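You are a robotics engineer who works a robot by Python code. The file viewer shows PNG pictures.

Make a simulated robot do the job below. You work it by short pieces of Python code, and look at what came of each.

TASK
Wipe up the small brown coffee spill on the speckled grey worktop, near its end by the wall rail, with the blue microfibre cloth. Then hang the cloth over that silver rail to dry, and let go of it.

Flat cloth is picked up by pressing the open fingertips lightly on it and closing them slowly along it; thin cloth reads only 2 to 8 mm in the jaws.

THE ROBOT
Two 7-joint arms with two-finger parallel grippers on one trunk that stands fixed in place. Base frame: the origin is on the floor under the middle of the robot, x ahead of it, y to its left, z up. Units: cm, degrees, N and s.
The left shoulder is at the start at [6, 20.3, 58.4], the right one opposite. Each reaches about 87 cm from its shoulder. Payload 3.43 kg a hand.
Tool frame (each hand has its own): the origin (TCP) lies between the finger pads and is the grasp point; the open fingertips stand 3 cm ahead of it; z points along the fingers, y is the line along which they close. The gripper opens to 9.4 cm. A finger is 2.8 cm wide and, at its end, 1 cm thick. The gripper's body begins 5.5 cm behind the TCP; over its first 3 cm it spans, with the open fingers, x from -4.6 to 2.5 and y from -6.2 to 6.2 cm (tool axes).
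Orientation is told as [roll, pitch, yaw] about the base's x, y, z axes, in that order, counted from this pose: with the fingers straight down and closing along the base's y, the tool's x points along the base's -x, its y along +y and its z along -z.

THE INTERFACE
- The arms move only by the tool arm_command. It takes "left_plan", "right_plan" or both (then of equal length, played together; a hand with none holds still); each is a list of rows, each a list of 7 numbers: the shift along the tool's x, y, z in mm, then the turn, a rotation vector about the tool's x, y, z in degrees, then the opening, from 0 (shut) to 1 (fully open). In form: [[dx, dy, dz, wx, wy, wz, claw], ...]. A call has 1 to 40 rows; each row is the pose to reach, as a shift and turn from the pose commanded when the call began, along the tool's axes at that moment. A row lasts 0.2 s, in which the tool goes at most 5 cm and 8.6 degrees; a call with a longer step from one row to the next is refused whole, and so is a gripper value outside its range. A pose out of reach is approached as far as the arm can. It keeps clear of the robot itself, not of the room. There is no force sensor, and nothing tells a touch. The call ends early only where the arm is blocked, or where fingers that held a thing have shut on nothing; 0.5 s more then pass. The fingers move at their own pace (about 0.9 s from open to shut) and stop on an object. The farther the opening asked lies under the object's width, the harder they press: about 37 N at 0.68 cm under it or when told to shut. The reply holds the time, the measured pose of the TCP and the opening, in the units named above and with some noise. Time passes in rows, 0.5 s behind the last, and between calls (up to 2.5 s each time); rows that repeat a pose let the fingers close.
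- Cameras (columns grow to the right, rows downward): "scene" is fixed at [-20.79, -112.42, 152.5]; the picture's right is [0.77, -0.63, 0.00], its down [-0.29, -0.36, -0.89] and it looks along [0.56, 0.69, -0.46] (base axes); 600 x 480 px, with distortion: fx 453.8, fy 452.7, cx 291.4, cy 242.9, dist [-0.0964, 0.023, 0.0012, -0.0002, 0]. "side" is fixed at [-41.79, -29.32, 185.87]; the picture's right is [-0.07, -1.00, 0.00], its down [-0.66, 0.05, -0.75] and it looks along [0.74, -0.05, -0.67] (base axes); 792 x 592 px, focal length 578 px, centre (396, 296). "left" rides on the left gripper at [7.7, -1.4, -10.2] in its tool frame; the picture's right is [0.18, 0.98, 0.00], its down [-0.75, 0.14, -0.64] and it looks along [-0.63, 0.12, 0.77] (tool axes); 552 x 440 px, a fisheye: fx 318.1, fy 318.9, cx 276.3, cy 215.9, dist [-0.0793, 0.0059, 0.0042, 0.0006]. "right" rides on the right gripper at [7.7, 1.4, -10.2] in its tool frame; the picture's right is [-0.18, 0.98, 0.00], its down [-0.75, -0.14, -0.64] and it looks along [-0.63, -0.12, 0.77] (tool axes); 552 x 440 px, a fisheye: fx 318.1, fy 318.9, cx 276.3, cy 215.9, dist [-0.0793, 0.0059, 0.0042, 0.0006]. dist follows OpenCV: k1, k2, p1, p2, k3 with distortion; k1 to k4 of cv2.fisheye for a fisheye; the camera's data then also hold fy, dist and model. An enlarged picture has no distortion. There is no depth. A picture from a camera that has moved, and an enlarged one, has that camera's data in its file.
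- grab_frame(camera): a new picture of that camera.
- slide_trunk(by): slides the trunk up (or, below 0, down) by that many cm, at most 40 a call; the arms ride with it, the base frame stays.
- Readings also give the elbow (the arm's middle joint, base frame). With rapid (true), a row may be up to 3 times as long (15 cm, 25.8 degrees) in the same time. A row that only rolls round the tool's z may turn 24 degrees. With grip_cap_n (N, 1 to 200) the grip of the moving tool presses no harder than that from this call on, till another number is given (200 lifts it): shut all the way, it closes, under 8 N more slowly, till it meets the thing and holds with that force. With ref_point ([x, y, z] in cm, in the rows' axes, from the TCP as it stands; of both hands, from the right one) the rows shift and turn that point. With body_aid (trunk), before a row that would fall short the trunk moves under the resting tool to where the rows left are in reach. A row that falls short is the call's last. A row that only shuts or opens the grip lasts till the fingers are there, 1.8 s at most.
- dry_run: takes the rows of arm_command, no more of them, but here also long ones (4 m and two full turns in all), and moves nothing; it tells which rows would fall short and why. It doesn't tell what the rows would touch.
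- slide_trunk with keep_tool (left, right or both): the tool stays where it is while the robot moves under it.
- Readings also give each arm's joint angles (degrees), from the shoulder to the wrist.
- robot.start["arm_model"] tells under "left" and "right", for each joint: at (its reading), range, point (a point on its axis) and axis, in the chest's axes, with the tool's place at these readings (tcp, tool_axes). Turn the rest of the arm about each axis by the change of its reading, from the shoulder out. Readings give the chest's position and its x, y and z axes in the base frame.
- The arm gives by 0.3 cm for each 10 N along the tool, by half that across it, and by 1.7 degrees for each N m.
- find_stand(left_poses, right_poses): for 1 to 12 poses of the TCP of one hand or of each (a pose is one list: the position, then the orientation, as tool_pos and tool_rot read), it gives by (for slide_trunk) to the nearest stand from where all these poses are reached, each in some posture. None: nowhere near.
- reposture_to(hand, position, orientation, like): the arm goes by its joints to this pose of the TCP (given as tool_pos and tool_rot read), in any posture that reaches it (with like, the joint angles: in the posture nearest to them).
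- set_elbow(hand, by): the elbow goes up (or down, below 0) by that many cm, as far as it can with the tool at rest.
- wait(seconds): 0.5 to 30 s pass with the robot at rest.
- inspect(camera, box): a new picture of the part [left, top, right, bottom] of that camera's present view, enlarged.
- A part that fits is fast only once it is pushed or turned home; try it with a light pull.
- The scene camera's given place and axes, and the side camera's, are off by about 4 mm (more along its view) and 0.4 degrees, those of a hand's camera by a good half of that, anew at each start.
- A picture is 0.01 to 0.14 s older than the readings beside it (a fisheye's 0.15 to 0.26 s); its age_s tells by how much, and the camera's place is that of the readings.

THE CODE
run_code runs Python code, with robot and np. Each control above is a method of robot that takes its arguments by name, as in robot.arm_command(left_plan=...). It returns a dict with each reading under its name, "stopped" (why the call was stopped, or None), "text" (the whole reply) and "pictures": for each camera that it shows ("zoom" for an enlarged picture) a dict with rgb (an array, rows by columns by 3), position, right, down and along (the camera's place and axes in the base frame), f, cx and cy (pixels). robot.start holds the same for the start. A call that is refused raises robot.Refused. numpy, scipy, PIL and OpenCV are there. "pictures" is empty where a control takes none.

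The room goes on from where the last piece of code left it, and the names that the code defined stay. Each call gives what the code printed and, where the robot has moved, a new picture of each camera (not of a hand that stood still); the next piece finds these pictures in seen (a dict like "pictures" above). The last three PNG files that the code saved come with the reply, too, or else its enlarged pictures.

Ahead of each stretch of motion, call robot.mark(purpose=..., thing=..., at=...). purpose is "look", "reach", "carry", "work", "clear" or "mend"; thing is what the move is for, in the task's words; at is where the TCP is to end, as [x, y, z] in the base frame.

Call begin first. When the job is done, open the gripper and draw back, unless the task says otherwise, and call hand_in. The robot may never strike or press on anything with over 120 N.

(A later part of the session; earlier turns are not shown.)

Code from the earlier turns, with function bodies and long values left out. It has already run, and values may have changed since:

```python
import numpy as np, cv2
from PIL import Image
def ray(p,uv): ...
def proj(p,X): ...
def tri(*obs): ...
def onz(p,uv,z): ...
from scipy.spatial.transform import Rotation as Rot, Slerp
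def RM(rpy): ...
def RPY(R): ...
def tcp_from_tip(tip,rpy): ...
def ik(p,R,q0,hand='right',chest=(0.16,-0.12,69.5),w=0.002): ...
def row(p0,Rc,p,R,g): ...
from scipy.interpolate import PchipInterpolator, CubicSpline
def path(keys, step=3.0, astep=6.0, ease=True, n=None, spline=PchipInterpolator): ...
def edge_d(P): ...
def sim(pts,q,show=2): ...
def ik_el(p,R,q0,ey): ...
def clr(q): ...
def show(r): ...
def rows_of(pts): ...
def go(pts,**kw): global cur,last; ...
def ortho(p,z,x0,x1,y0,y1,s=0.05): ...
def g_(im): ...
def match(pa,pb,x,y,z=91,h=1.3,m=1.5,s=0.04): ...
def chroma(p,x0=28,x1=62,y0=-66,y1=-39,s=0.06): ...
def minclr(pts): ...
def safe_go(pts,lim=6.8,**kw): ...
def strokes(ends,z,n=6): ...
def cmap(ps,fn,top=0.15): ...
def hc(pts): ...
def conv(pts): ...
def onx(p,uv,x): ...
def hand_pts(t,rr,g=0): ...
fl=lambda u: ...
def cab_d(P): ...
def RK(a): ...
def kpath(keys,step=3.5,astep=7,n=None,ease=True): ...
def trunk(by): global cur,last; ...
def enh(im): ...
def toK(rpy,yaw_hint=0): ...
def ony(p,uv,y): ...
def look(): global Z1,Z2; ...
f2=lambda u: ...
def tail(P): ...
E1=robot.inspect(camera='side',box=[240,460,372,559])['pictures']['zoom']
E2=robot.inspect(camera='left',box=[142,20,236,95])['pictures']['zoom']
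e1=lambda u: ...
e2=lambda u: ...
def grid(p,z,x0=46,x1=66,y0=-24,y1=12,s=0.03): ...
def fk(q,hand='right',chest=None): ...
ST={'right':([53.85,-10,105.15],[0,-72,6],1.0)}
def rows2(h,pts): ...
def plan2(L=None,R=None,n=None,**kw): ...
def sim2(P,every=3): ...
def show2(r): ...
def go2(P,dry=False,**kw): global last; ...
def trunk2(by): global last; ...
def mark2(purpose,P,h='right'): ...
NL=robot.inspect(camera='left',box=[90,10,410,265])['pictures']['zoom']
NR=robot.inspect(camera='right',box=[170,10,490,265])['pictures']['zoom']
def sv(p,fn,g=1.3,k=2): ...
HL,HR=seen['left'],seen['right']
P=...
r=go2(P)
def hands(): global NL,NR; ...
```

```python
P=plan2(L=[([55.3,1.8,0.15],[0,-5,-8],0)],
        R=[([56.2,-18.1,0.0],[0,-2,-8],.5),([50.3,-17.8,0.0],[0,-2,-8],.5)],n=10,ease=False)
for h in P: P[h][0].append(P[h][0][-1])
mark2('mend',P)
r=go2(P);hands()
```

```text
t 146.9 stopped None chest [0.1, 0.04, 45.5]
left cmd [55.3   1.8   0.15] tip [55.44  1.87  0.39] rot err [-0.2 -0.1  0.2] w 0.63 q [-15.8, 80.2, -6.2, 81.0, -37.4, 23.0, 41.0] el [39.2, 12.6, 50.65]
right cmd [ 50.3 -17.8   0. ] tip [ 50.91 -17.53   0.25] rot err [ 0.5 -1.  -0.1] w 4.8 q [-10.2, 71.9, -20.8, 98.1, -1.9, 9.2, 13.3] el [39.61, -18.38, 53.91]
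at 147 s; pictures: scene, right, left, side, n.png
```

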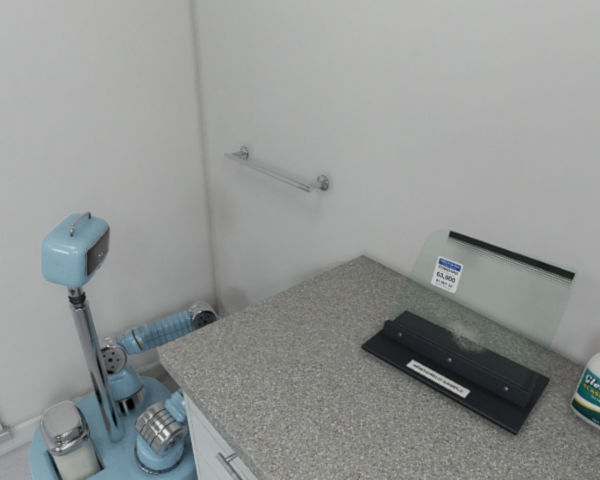

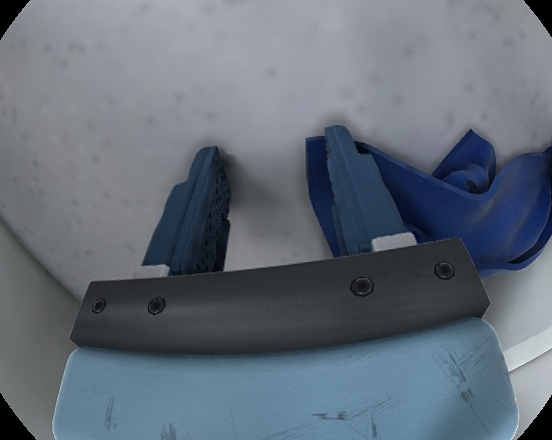

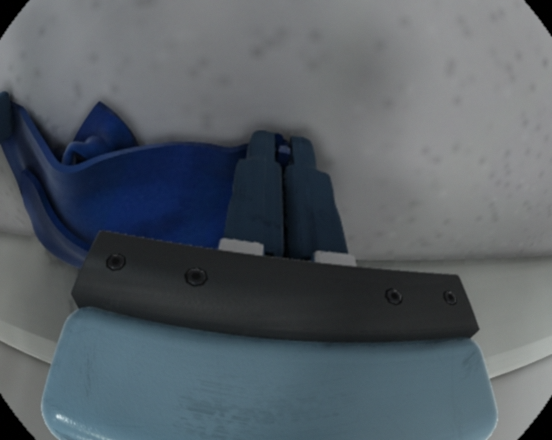

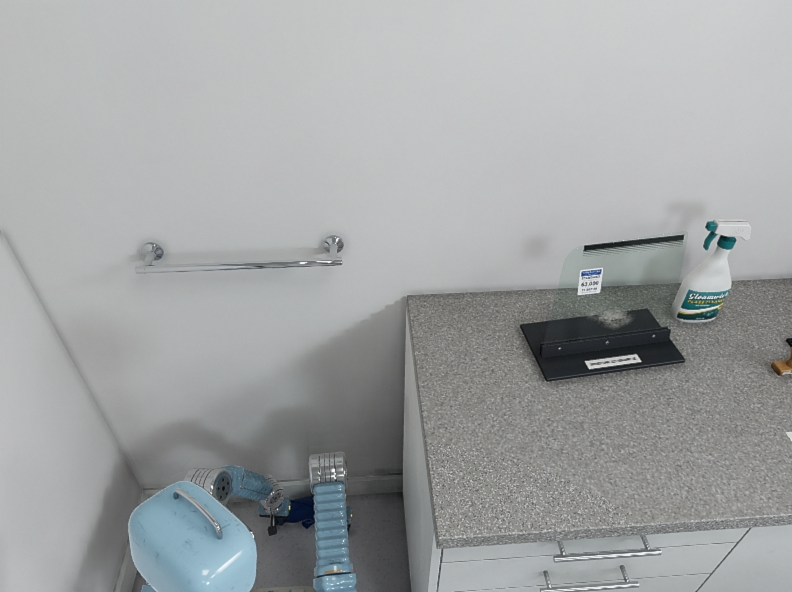

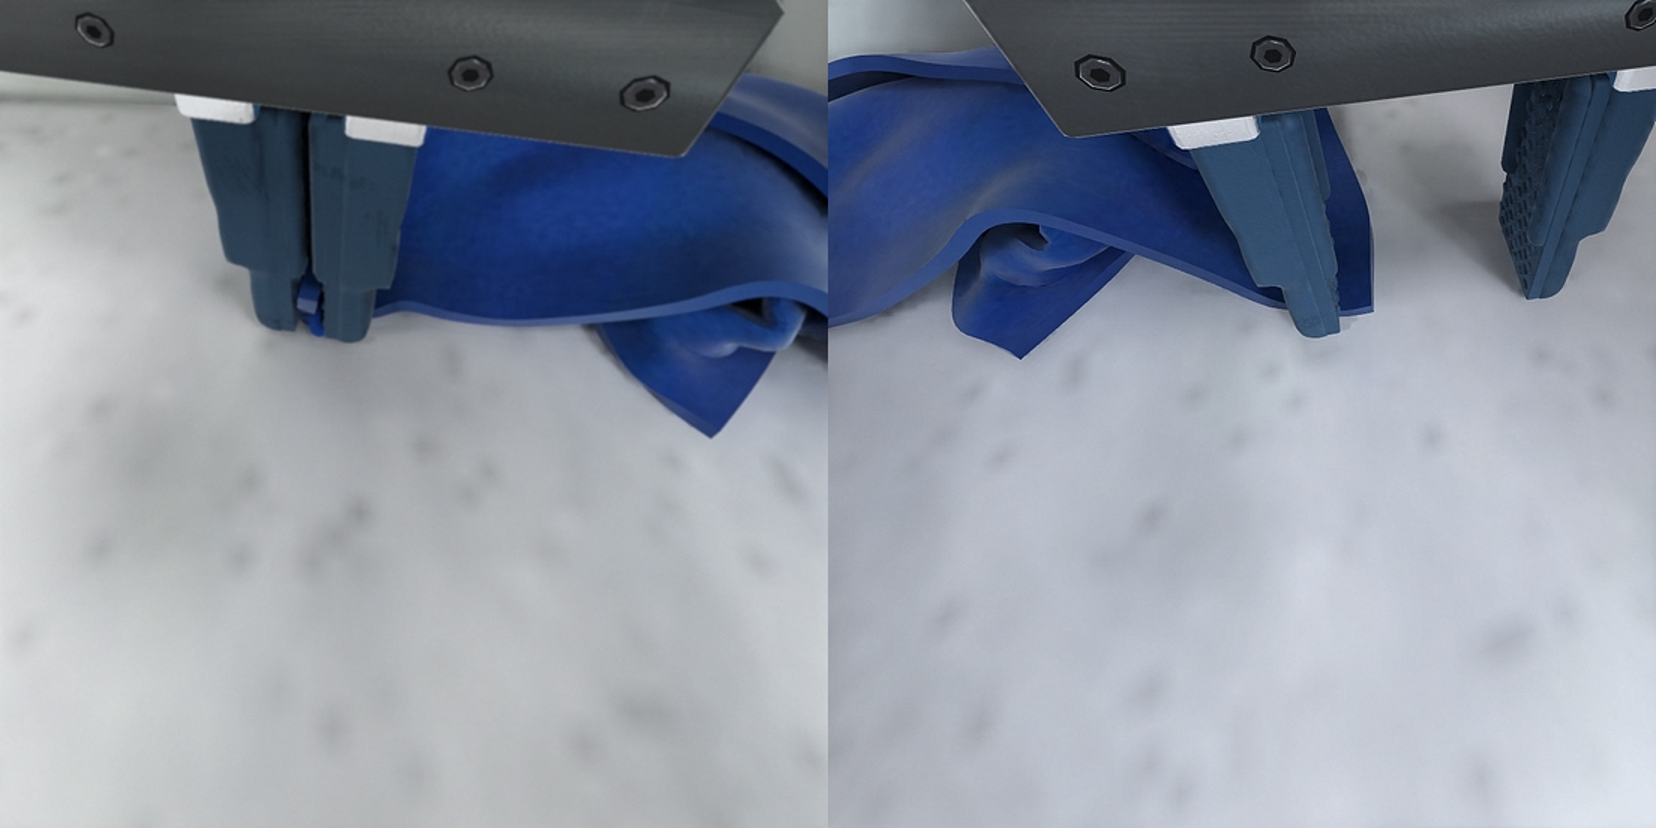

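```python
HL,HR=seen['left'],seen['right']
nr=lambda u:(551-((u[0]-828+.5)/1.5-.5),551-((u[1]+.5)/1.5-.5))
nl=lambda u:(551-((u[0]+.5)/1.5-.5),551-((u[1]+.5)/1.5-.5))
print('Q',onz(NR,nr((1373,310)),.3),'side edge',onz(NR,nr((1370,228)),.3),onz(NR,nr((1330,115)),.3))
for z_ in (.3,1,2): print(z_,'near edge',[onz(NR,nr(u),z_) for u in [(1280,303),(1200,272),(1130,245),(1060,220)]])
X=robot.inspect(camera='left',box=[0,80,200,280])['pictures']['zoom'];sv(X,'x.png',1.6)
Y=robot.inspect(camera='right',box=[280,110,480,270])['pictures']['zoom'];sv(Y,'y.png',1.8)
```

```text
Q [ 49.85 -15.69   0.3 ] side edge [ 52.51 -16.32   0.3 ] [ 58.05 -16.27   0.3 ]
0.3 near edge [array([ 50.88, -13.38,   0.3 ]), array([ 52.62, -11.38,   0.3 ]), array([54.3 , -9.46,  0.3 ]), array([56.04, -7.36,  0.3 ])]
1 near edge [array([ 50.43, -13.47,   1.  ]), array([ 52.08, -11.58,   1.  ]), array([53.66, -9.76,  1.  ]), array([55.31, -7.78,  1.  ])]
2 near edge [array([ 49.79, -13.59,   2.  ]), array([ 51.3 , -11.86,   2.  ]), array([ 52.75, -10.19,   2.  ]), array([54.26, -8.37,  2.  ])]
at 147 s; pictures: x.png, y.png
```

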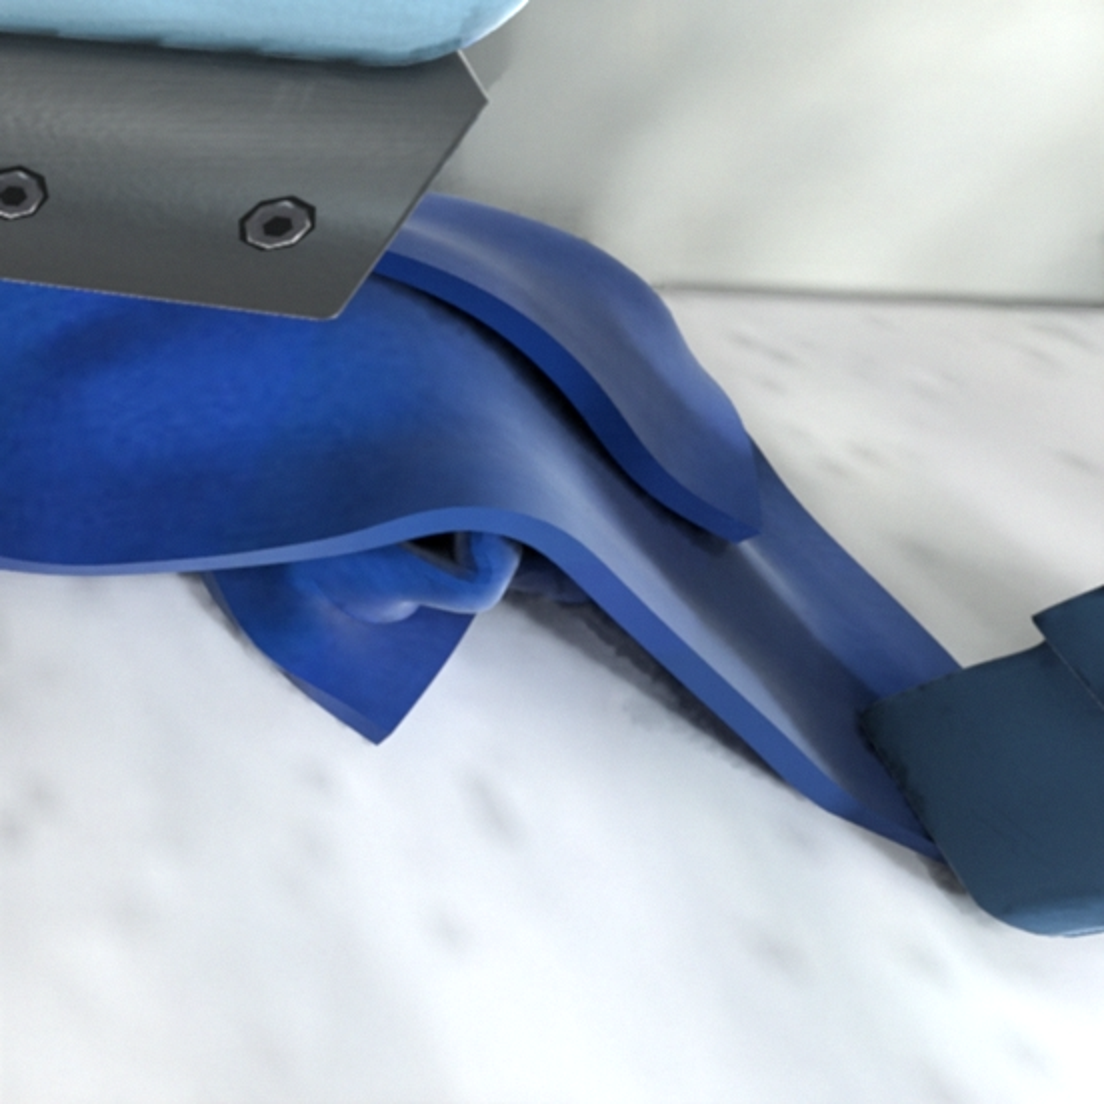

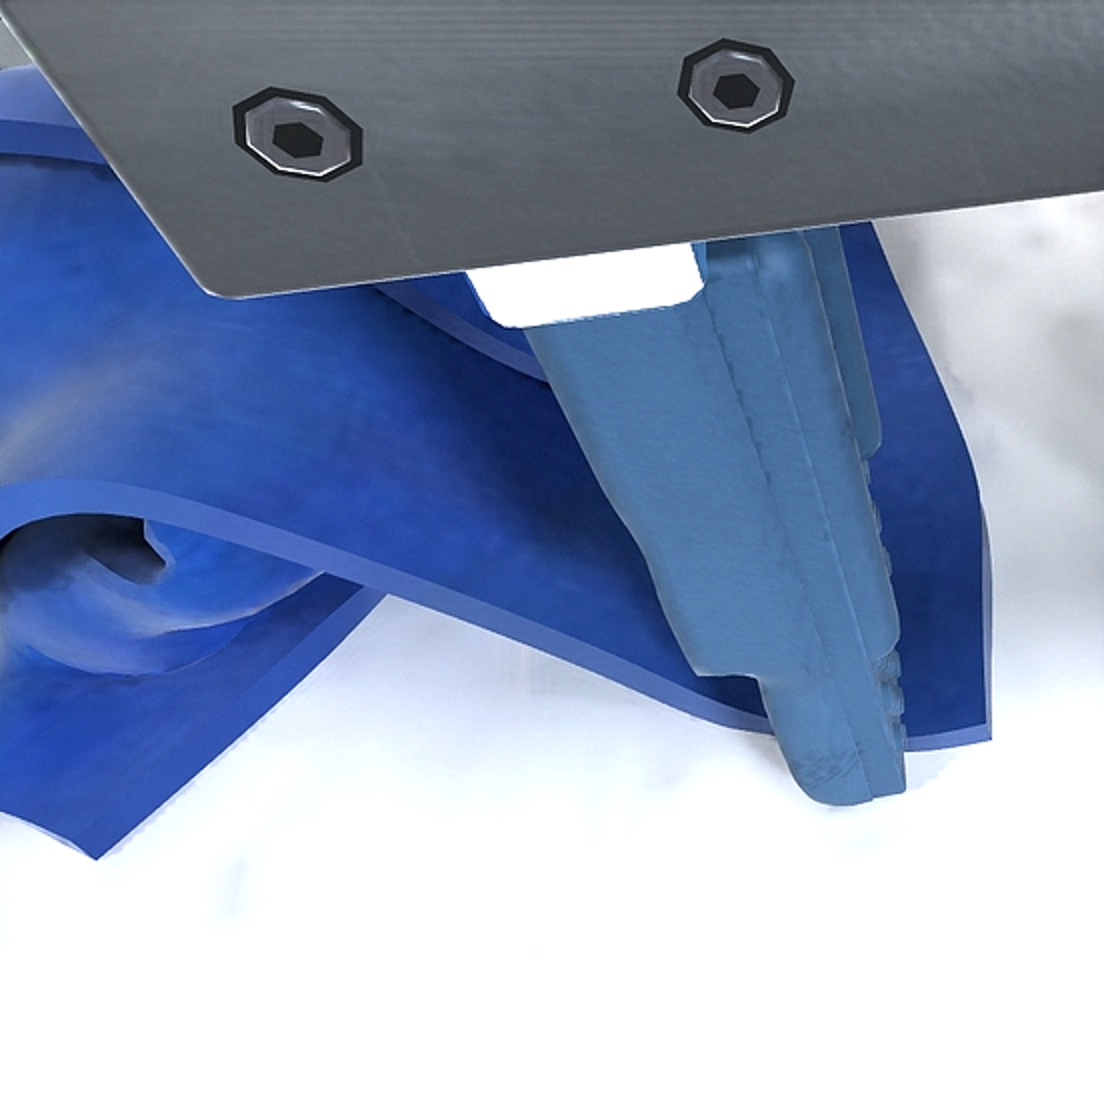

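```python
print('R',[onz(X,e2((745,540)),z_) for z_ in (1,2,3)])
KQ=[float(v) for v in toK([3,-4,-15])];print(KQ)
KM=list((np.array(KQ)+[0,-2,-8])/2)
P=plan2(R=[([50.4,-17.5,1.8],[0,-2,-8],.5),([51.4,-15.4,2.7],KM,.54),([51.9,-14.8,1.8],KQ,.54),([51.9,-14.8,0.05],KQ,.54)],step=1.0)
sim2(P,3);mark2('mend',P)
r=go2(P);hands()
X=robot.inspect(camera='left',box=[0,80,200,280])['pictures']['zoom'];sv(X,'x.png',1.6,1)
```

```text
R [array([ 55.23, -13.97,   1.  ]), array([ 54.5 , -12.64,   2.  ]), array([ 53.77, -11.3 ,   3.  ])]
[36.81261556373533, -4.998536879937023, 21.91740178388525]
right 0 [ 50.3 -17.8   0.3] [-10.  72. -21.  99.  -2.  10.  13.] 0.0 el [ 39. -18.  54.] wr [ 49. -18.  24.]
right 3 [ 50.7 -16.8   2.3] [-13.  70. -22. 100.  -1.  11.  15.] 0.0 el [ 39. -18.  56.] wr [ 50. -17.  26.]
right 6 [ 51.9 -14.8   1.9] [-13.  71. -20.  99.   2.   9.  18.] 0.0 el [ 39. -17.  55.] wr [ 50. -16.  25.]
right 9 [ 51.9 -14.8   0. ] [-12.  74. -20.  97.   2.   8.  18.] 0.0 el [ 39. -17.  54.] wr [ 50. -16.  23.]
right rows 10 max err 0.0 clr 19.2 ('max x', np.float64(55.2), 'rail dist', np.float64(89.0))
t 149.1 stopped None chest [0.11, 0.04, 45.53]
left cmd [55.3   1.8   0.15] tip [55.41  1.82  0.41] rot err [-0.2 -0.1  0.2] w 0.62 q [-15.9, 80.2, -6.3, 81.1, -37.4, 23.0, 41.1] el [39.2, 12.6, 50.65]
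right cmd [ 5.19e+01 -1.48e+01  5.00e-02] tip [ 52.29 -14.59   0.32] rot err [-0.1 -0.2  0. ] w 5.09 q [-12.2, 73.2, -19.9, 96.3, 2.5, 8.4, 18.3] el [39.37, -16.99, 53.92]
at 149 s; pictures: scene, right, side, n.png, x.png
```

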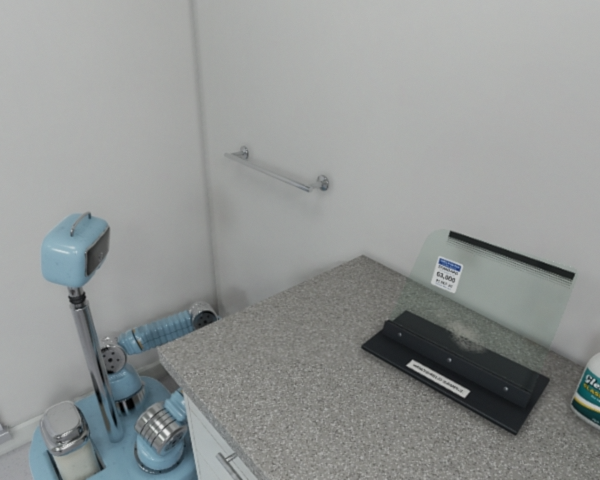

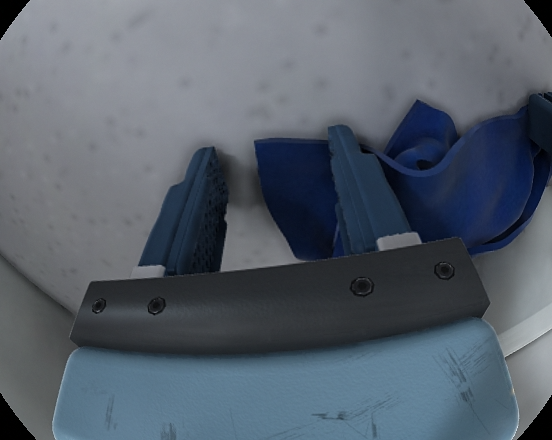

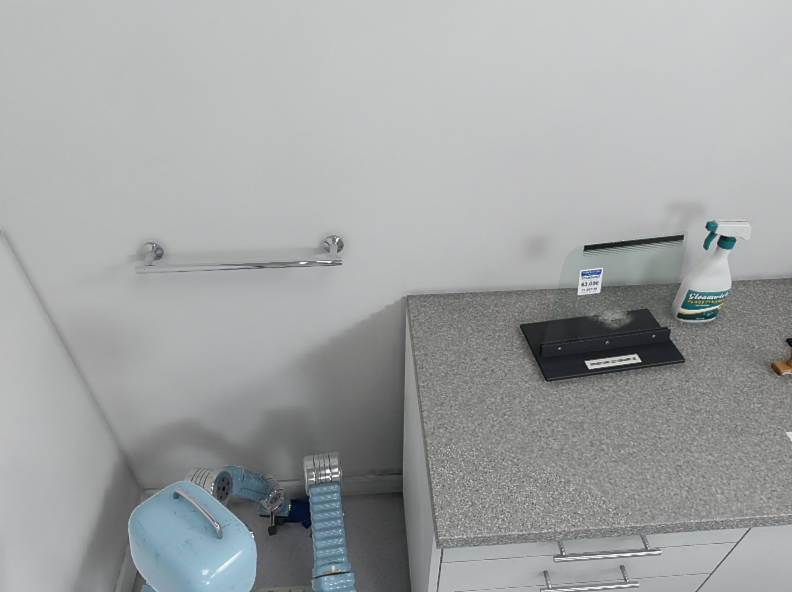

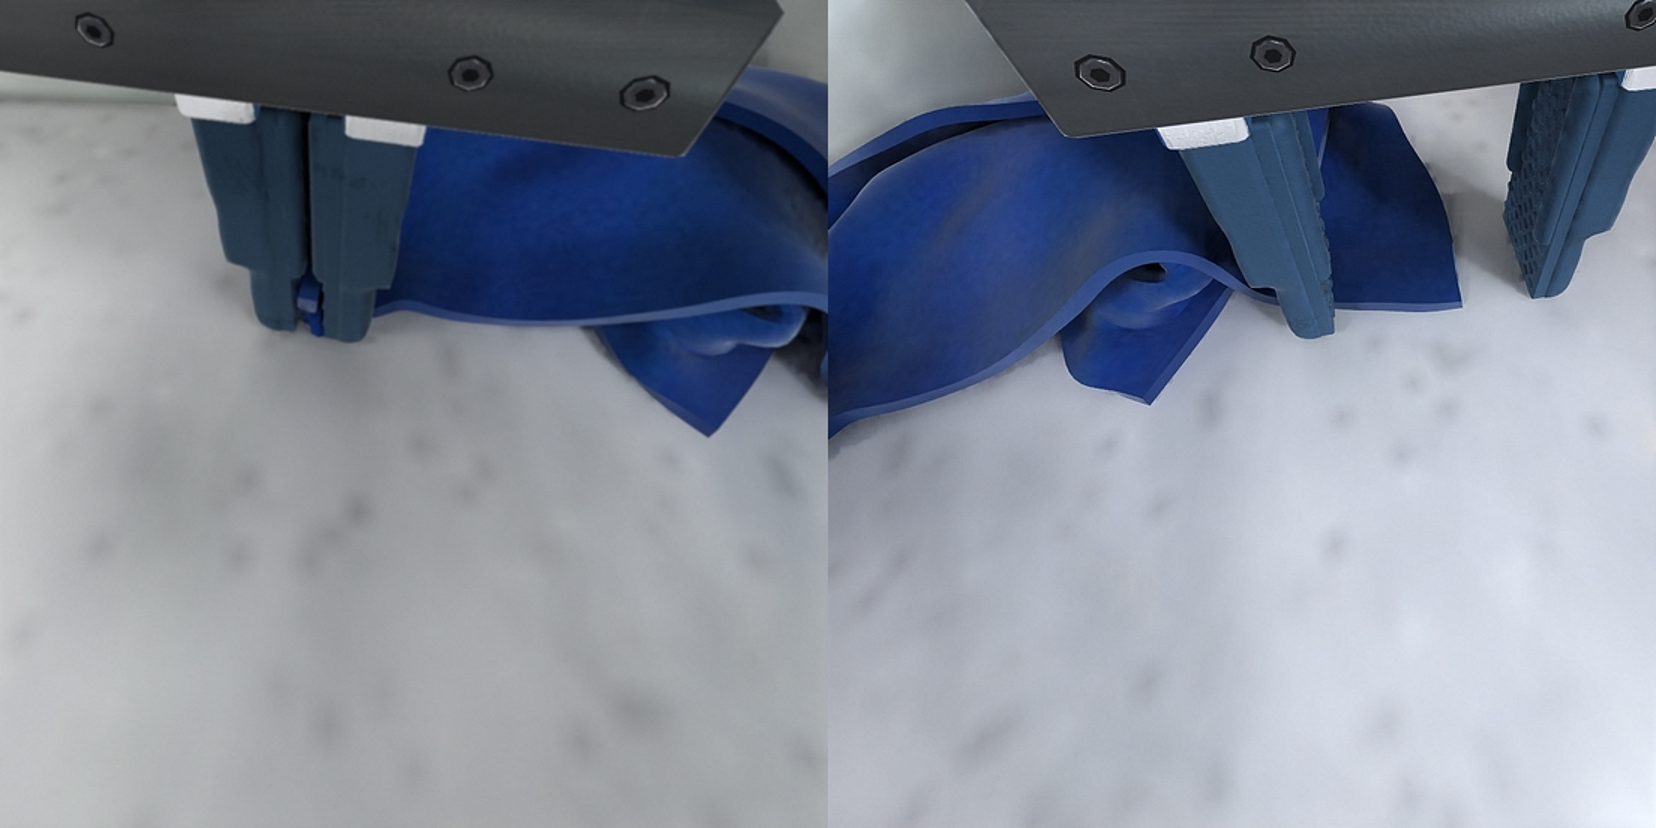

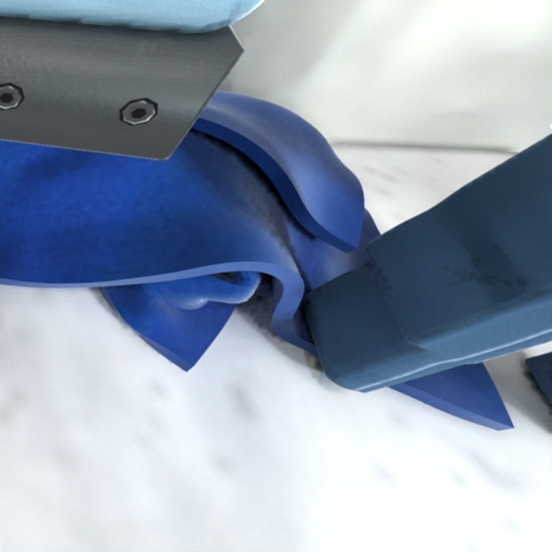

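```python
P=plan2(R=[([52.0,-13.8,0.05],KQ,0)],n=9,ease=False)
for h in P: P[h][0].append(P[h][0][-1])
mark2('mend',P)
r=go2(P);hands()
X=robot.inspect(camera='left',box=[0,80,200,280])['pictures']['zoom'];sv(X,'x.png',1.6,1)
```

```text
t 151.4 stopped None chest [0.11, 0.04, 45.5]
left cmd [55.3   1.8   0.15] tip [55.42  1.82  0.4 ] rot err [-0.2 -0.1  0.2] w 0.62 q [-15.9, 80.2, -6.2, 81.1, -37.4, 23.0, 41.1] el [39.2, 12.6, 50.65]
right cmd [ 5.20e+01 -1.38e+01  5.00e-02] tip [ 52.5  -13.63   0.25] rot err [-0.1 -0.5 -0. ] w 0.62 q [-13.5, 73.8, -20.1, 95.8, 3.1, 8.6, 19.1] el [39.41, -15.99, 53.72]
at 151 s; pictures: scene, right, side, n.png, x.png
```

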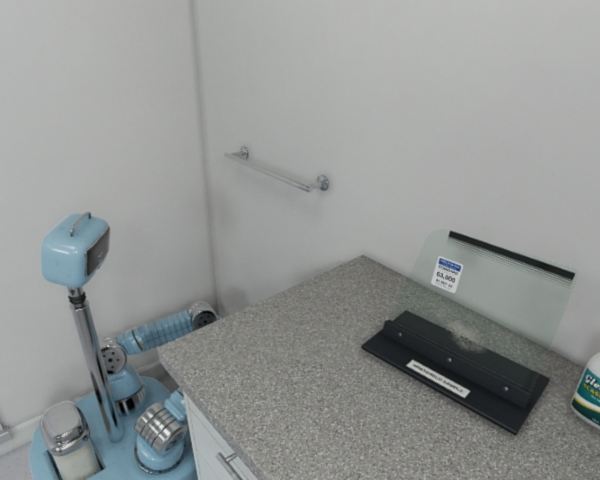

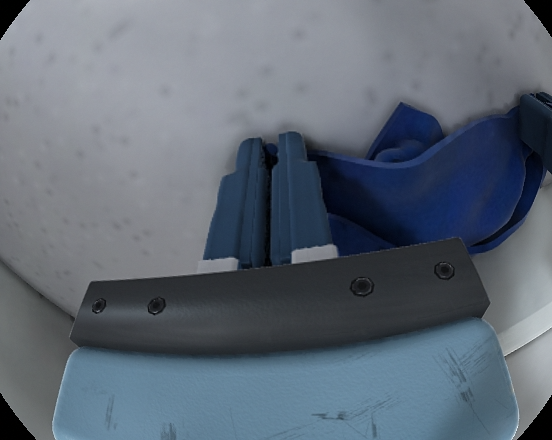

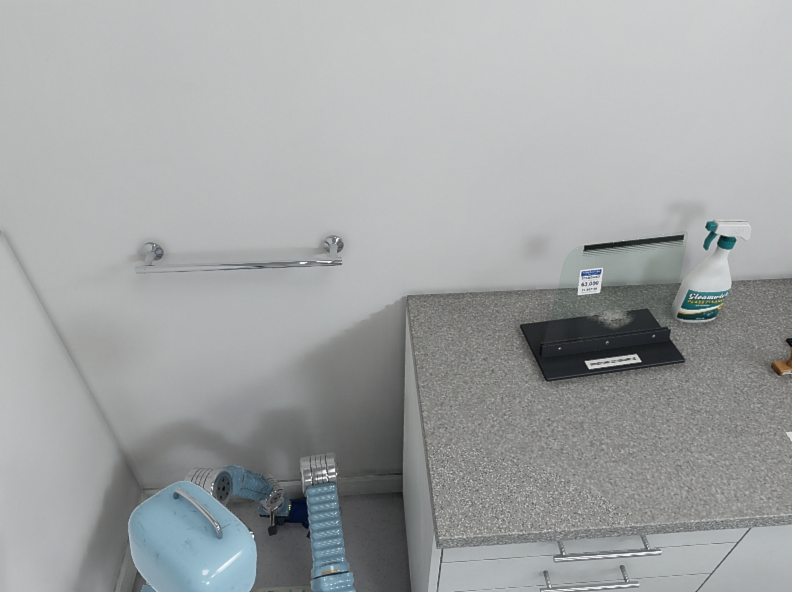

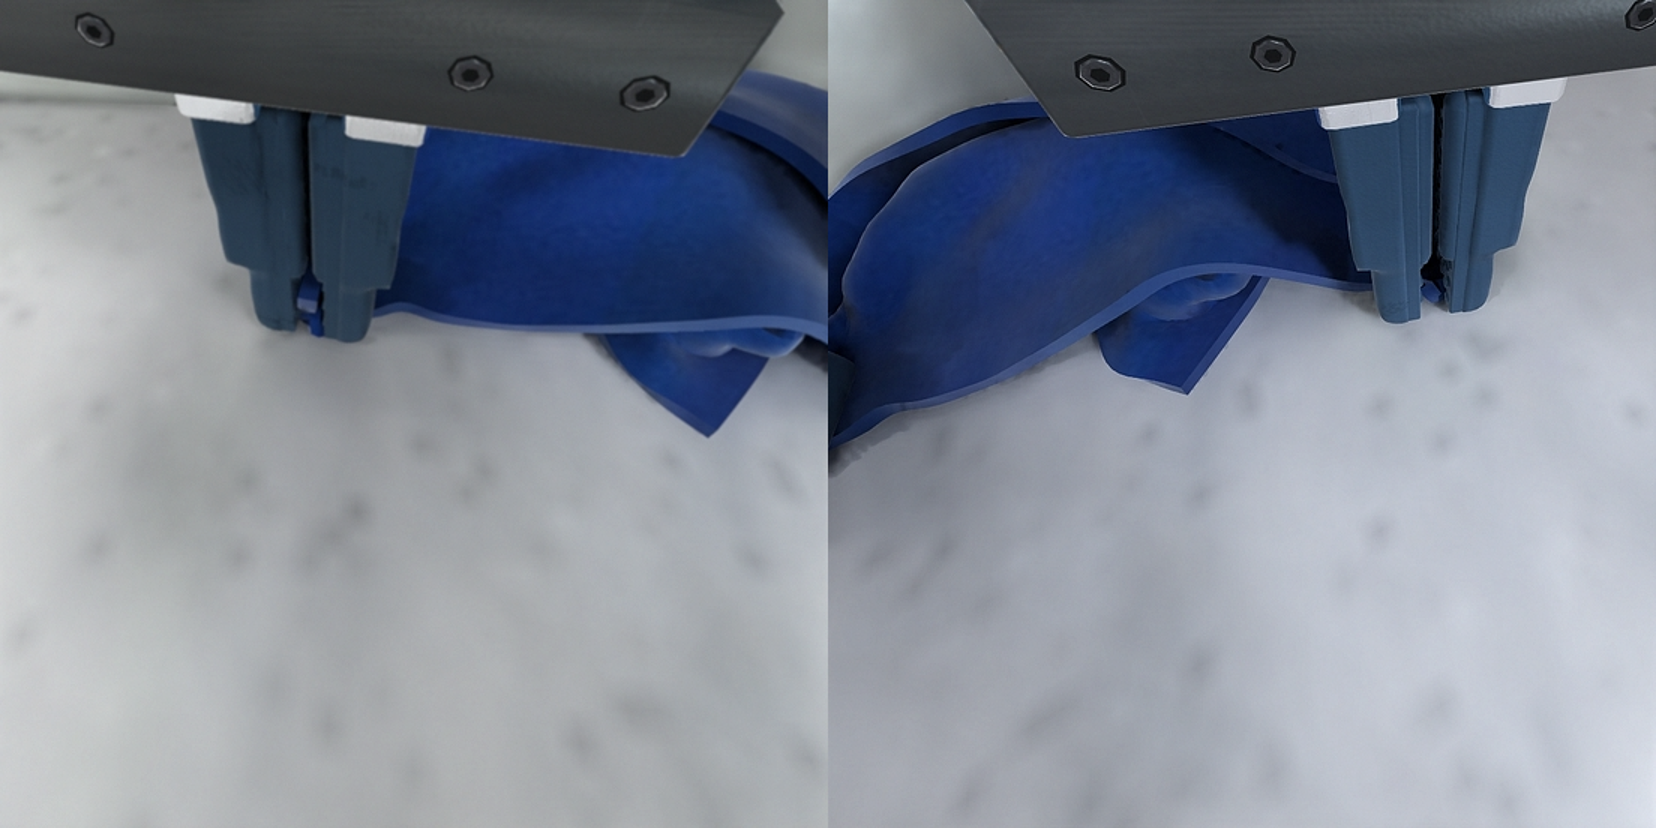

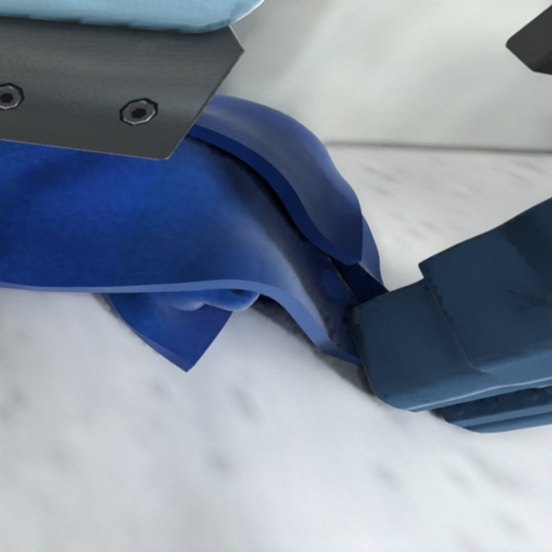

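```python
def plan_sync(L,R,step=3.5,astep=6,n=None,ease=True):
    K=np.array([np.r_[a[0],a[1],a[2],b[0],b[1],b[2]] for a,b in zip([ST['left']]+L,[ST['right']]+R)],float)
    def d1(a,b):
        Ra,Rb=RK(a[3:6]),RK(b[3:6])
        return max(np.linalg.norm(a[:3]-3*Ra[:,2]-b[:3]+3*Rb[:,2])/step,np.degrees(Rot.from_matrix(Ra@Rb.T).magnitude())/astep,1e-5)
    dist=lambda a,b:max(d1(a[:7],b[:7]),d1(a[7:],b[7:]))
    s=np.r_[0,np.cumsum([dist(a,b) for a,b in zip(K[:-1],K[1:])])];f=PchipInterpolator(s,K)
    u=np.linspace(0,s[-1],300);V=f(u);Ln=np.r_[0,np.cumsum([dist(a,b) for a,b in zip(V[:-1],V[1:])])]
    N=n or int(np.ceil(Ln[-1]))+(2 if ease else 0);w=np.ones(N)
    if ease and N>3: w[0]=w[-1]=.35;w[1]=w[-2]=.7
    V=f(np.interp(np.cumsum(w)/w.sum()*Ln[-1],Ln,u))
    mk=lambda W:[(v[:3],RPY(RK(v[3:6])),float(np.clip(v[6],0,1))) for v in W]
    return {'left':(mk(V[:,:7]),L[-1]),'right':(mk(V[:,7:]),R[-1])}
def sym(keys,sep=15.6,g=0,**kw):
    L=[([x,y+sep/2,z],[0,p,-w],g) for x,y,z,p,w in keys];R=[([x,y-sep/2,z],[0,p,w],g) for x,y,z,p,w in keys]
    return plan_sync(L,R,**kw)
robot.mark(purpose='mend',thing='blue microfibre cloth',at=[48,-9.5,116])
r=trunk2(24)
P=sym([(53,-4.5,38,-8,0),(52,-3,56,-14,3),(51,-2,78,-22,5),(50,-1.5,98,-36,7),(49.5,-1.5,116,-64,8)],step=3.8)
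sim2(P,3);go2(P,dry=True)
```

```text
t 154.9 stopped None chest [0.36, -0.07, 69.34]
left cmd [55.3   1.8  24.15] tip [55.45  1.87 24.31] rot err [-0.2  0.   0.2] w 0.62 q [-16.1, 80.2, -6.5, 81.1, -36.8, 22.8, 40.7] el [39.4, 12.62, 74.49]
right cmd [ 52.   -13.8   24.05] tip [ 52.3  -13.61  23.82] rot err [-0.   0.   0.1] w 0.62 q [-13.3, 74.1, -19.9, 95.8, 3.1, 8.6, 19.0] el [39.37, -15.86, 77.42]
left 0 [55.   1.9 25.4] [-17.  79.  -7.  83. -36.  23.  42.] 0.0 el [39. 12. 76.] wr [53.  2. 49.]
left 3 [53.3  3.  35.2] [-24.  63. -10.  98. -34.  22.  49.] 0.0 el [36. 13. 85.] wr [50.  3. 58.]
left 6 [52.5  4.1 46.2] [-27.  47. -10. 107. -34.  27.  48.] 0.0 el [31. 16. 93.] wr [48.  4. 69.]
left 9 [51.9  4.9 57.3] [-30.  32.  -8. 110. -33.  37.  44.] 0.0 el [25. 20. 98.] wr [46.  5. 80.]
left 12 [51.4  5.4 68.4] [-32.  21.  -5. 105. -30.  50.  40.] 0.0 el [ 19.  23. 101.] wr [44.  6. 91.]
left 15 [50.9  5.9 79.5] [-36.  14.  -3.  96. -29.  63.  36.] 0.0 el [ 16.  25. 102.] wr [ 42.   7. 101.]
left 18 [50.3  6.2 90.7] [-39.  11.  -1.  82. -31.  74.  33.] 0.0 el [ 14.  26. 103.] wr [ 39.   7. 111.]
left 21 [ 49.9   6.3 102.1] [-44.  11.   1.  66. -37.  81.  29.] 0.0 el [ 13.  25. 103.] wr [ 35.   8. 120.]
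left 24 [ 49.6   6.3 112.8] [-49.  11.   3.  56. -47.  77.  28.] 0.0 el [ 13.  24. 103.] wr [ 30.   9. 125.]
left 26 [ 49.5   6.3 116. ] [-50.  11.   3.  54. -50.  75.  28.] 0.0 el [ 12.  24. 103.] wr [ 29.   9. 126.]
left rows 27 max err 0.0 clr 99 ('max x', np.float64(57.5), 'rail dist', np.float64(6.1))
right 0 [ 52.2 -13.7  25.3] [-14.  72. -20.  97.   2.   9.  18.] 0.0 el [ 39. -16.  79.] wr [ 50. -14.  49.]
right 3 [ 53.  -12.6  35.2] [-23.  60. -23. 105.  -3.  14.  14.] 0.0 el [ 35. -15.  87.] wr [ 50. -13.  58.]
right 6 [ 52.7 -11.5  46.2] [-33.  45. -28. 112.  -5.  21.  15.] 0.0 el [ 29. -15.  95.] wr [ 48. -12.  69.]
right 9 [ 51.9 -10.7  57.3] [-44.  31. -34. 113. -10.  31.  18.] 0.0 el [ 22. -18. 100.] wr [ 46. -11.  80.]
right 12 [ 51.4 -10.2  68.4] [-54.  20. -37. 108. -15.  45.  22.] 0.0 el [ 16. -21. 102.] wr [ 44. -11.  91.]
right 15 [50.9 -9.7 79.5] [-61.  13. -37.  98. -20.  59.  24.] 0.0 el [ 13. -24. 103.] wr [ 42. -11. 101.]
right 18 [50.3 -9.4 90.7] [-65.  10. -35.  84. -24.  71.  24.] 0.0 el [ 11. -25. 103.] wr [ 39. -11. 111.]
right 21 [ 49.9  -9.3 102.1] [-69.  10. -34.  68. -28.  77.  22.] 0.0 el [ 11. -25. 103.] wr [ 35. -11. 120.]
right 24 [ 49.6  -9.3 112.8] [-74.   9. -32.  58. -36.  73.  22.] 0.0 el [ 10. -25. 103.] wr [ 30. -12. 125.]
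right 26 [ 49.5  -9.3 116. ] [-75.   9. -32.  56. -39.  70.  22.] 0.0 el [ 10. -25. 103.] wr [ 29. -12. 126.]
right rows 27 max err 0.0 clr 15.9 ('max x', np.float64(55.2), 'rail dist', np.float64(6.1))
every row is in reach
at 157 s; pictures: scene, right, left, side
```

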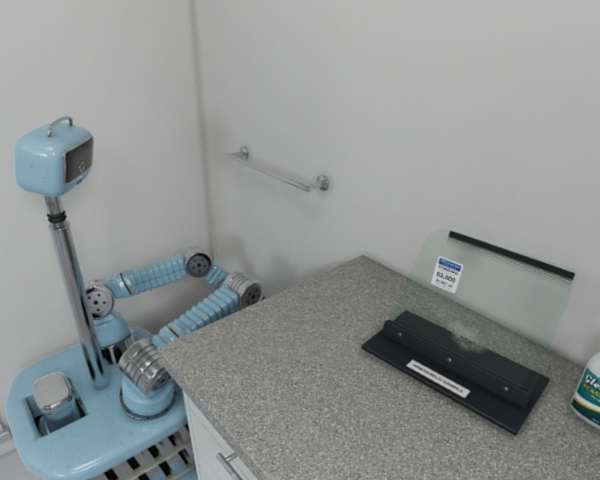

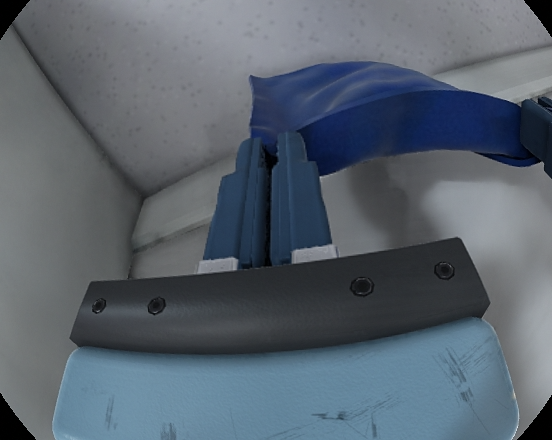

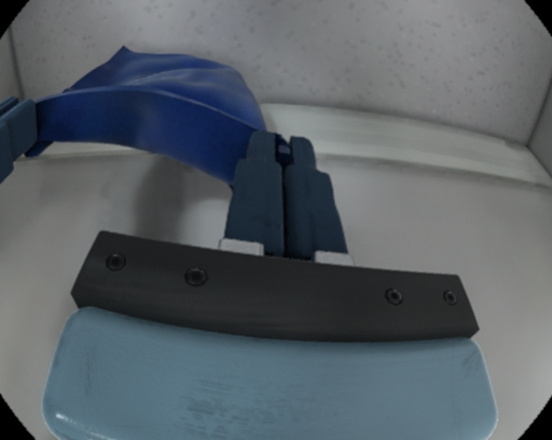

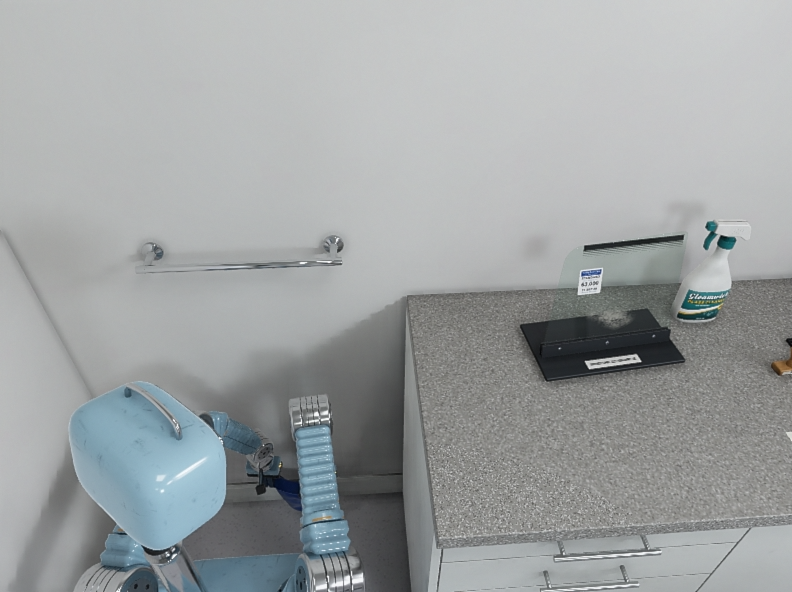

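```python
mark2('mend',P)
r=go2(P)
def look(b1=[160,110,340,254],b2=[130,200,370,380]):
    global Z1,Z2
    Z1=robot.inspect(camera='scene',box=b1)['pictures']['zoom']
    Z2=robot.inspect(camera='side',box=b2)['pictures']['zoom']
    Image.fromarray(Z1['rgb']).save('z1.png');Image.fromarray(Z2['rgb']).save('z2.png')
look()
```

```text
t 164.5 stopped None chest [0.11, 0.04, 69.33]
left cmd [ 49.5   6.3 116. ] tip [ 49.48   6.44 116.34] rot err [-0.   0.1  0.2] w 0.59 q [-50.1, 11.9, 4.4, 52.0, -51.0, 75.9, 28.0] el [12.7, 23.67, 103.03]
right cmd [ 49.5  -9.3 116. ] tip [ 49.43  -8.93 115.76] rot err [ 0.2 -0.3  0.1] w 0.64 q [-76.3, 8.4, -32.5, 57.3, -40.2, 70.0, 23.6] el [9.63, -24.68, 103.63]
at 165 s; pictures: scene, right, left, side, z1.png, z2.png
```

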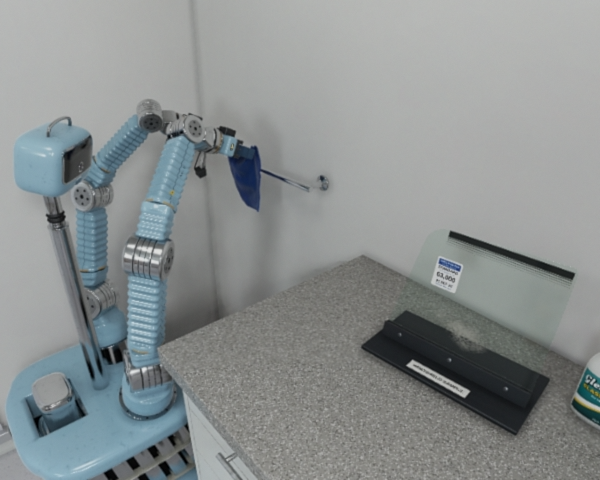

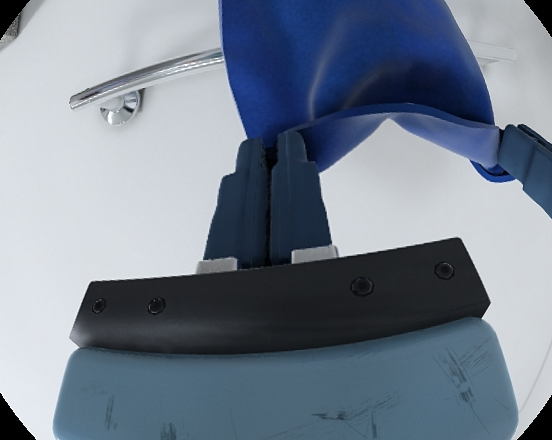

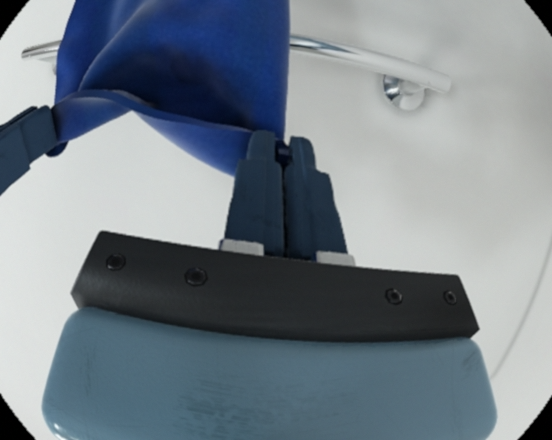

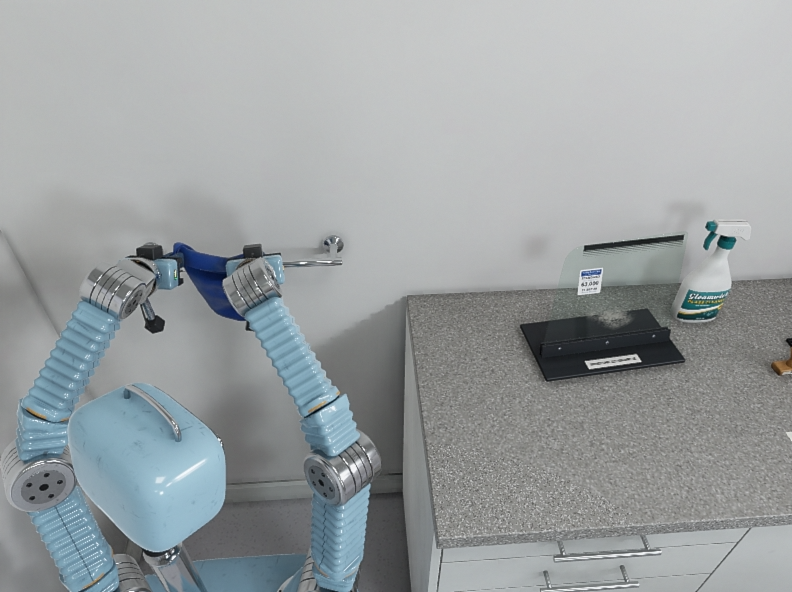

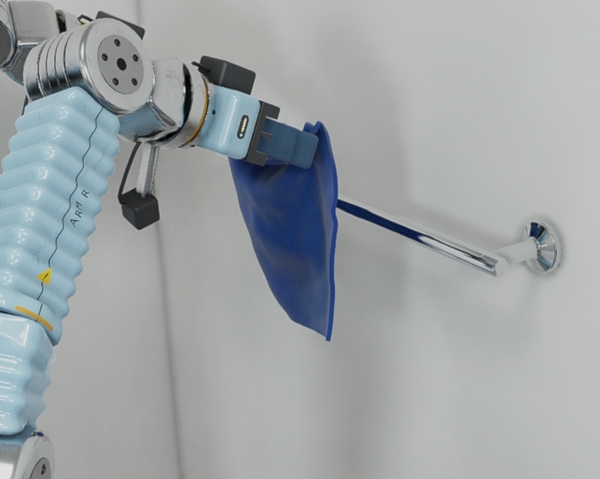

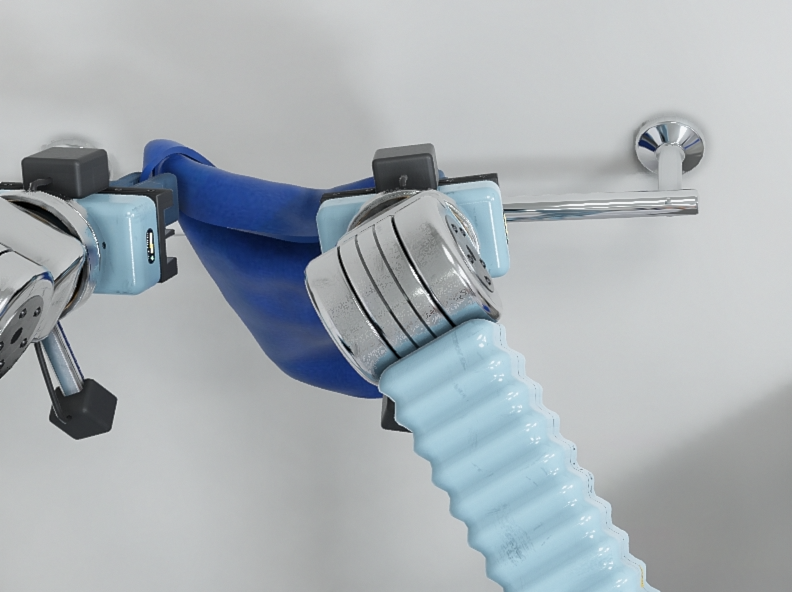

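```python
def big(p,fn,g=1.5,flip=False,k=1.6):
    im=p['rgb'][::-1,::-1] if flip else p['rgb']
    Image.fromarray(np.clip(im*g,0,255).astype(np.uint8)).resize((int(im.shape[1]*k),int(im.shape[0]*k)),Image.BICUBIC).save(fn)
U1=robot.inspect(camera='scene',box=[198,138,298,218])['pictures']['zoom'];big(U1,'u1.png')
U2=robot.inspect(camera='side',box=[155,230,287,329])['pictures']['zoom'];big(U2,'u2.png',1.3)
NL=robot.inspect(camera='left',box=[30,0,330,240])['pictures']['zoom']
NR=robot.inspect(camera='right',box=[200,0,530,240])['pictures']['zoom']
Image.fromarray(np.clip(np.hstack([NL['rgb'][::-1,::-1],NR['rgb'][::-1,::-1]])*1.3,0,255).astype(np.uint8)).resize((1656,828),Image.BICUBIC).save('n.png')
print('C',[ony(Z1,(328,340),y) for y in (-12,-10,-8)])
print([onx(Z2,u,51) for u in [(185,235),(240,320),(280,370),(375,398)]])
print([onx(Z1,u,51) for u in [(232,170),(255,250),(290,318),(328,340)]])
```

```text
C [array([ 48.77, -12.  ,  99.04]), array([ 50.15, -10.  ,  97.98]), array([51.54, -8.  , 96.92])]
[array([ 51.  ,   6.26, 112.35]), array([ 51.  ,   4.5 , 105.27]), array([ 51.  ,   2.92, 100.8 ]), array([51.  , -2.69, 97.86])]
[array([ 51.  ,   6.2 , 109.92]), array([ 51.  ,   2.95, 102.78]), array([51.  , -2.58, 97.51]), array([51.  , -8.78, 97.33])]
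at 165 s; pictures: u1.png, u2.png, n.png
```

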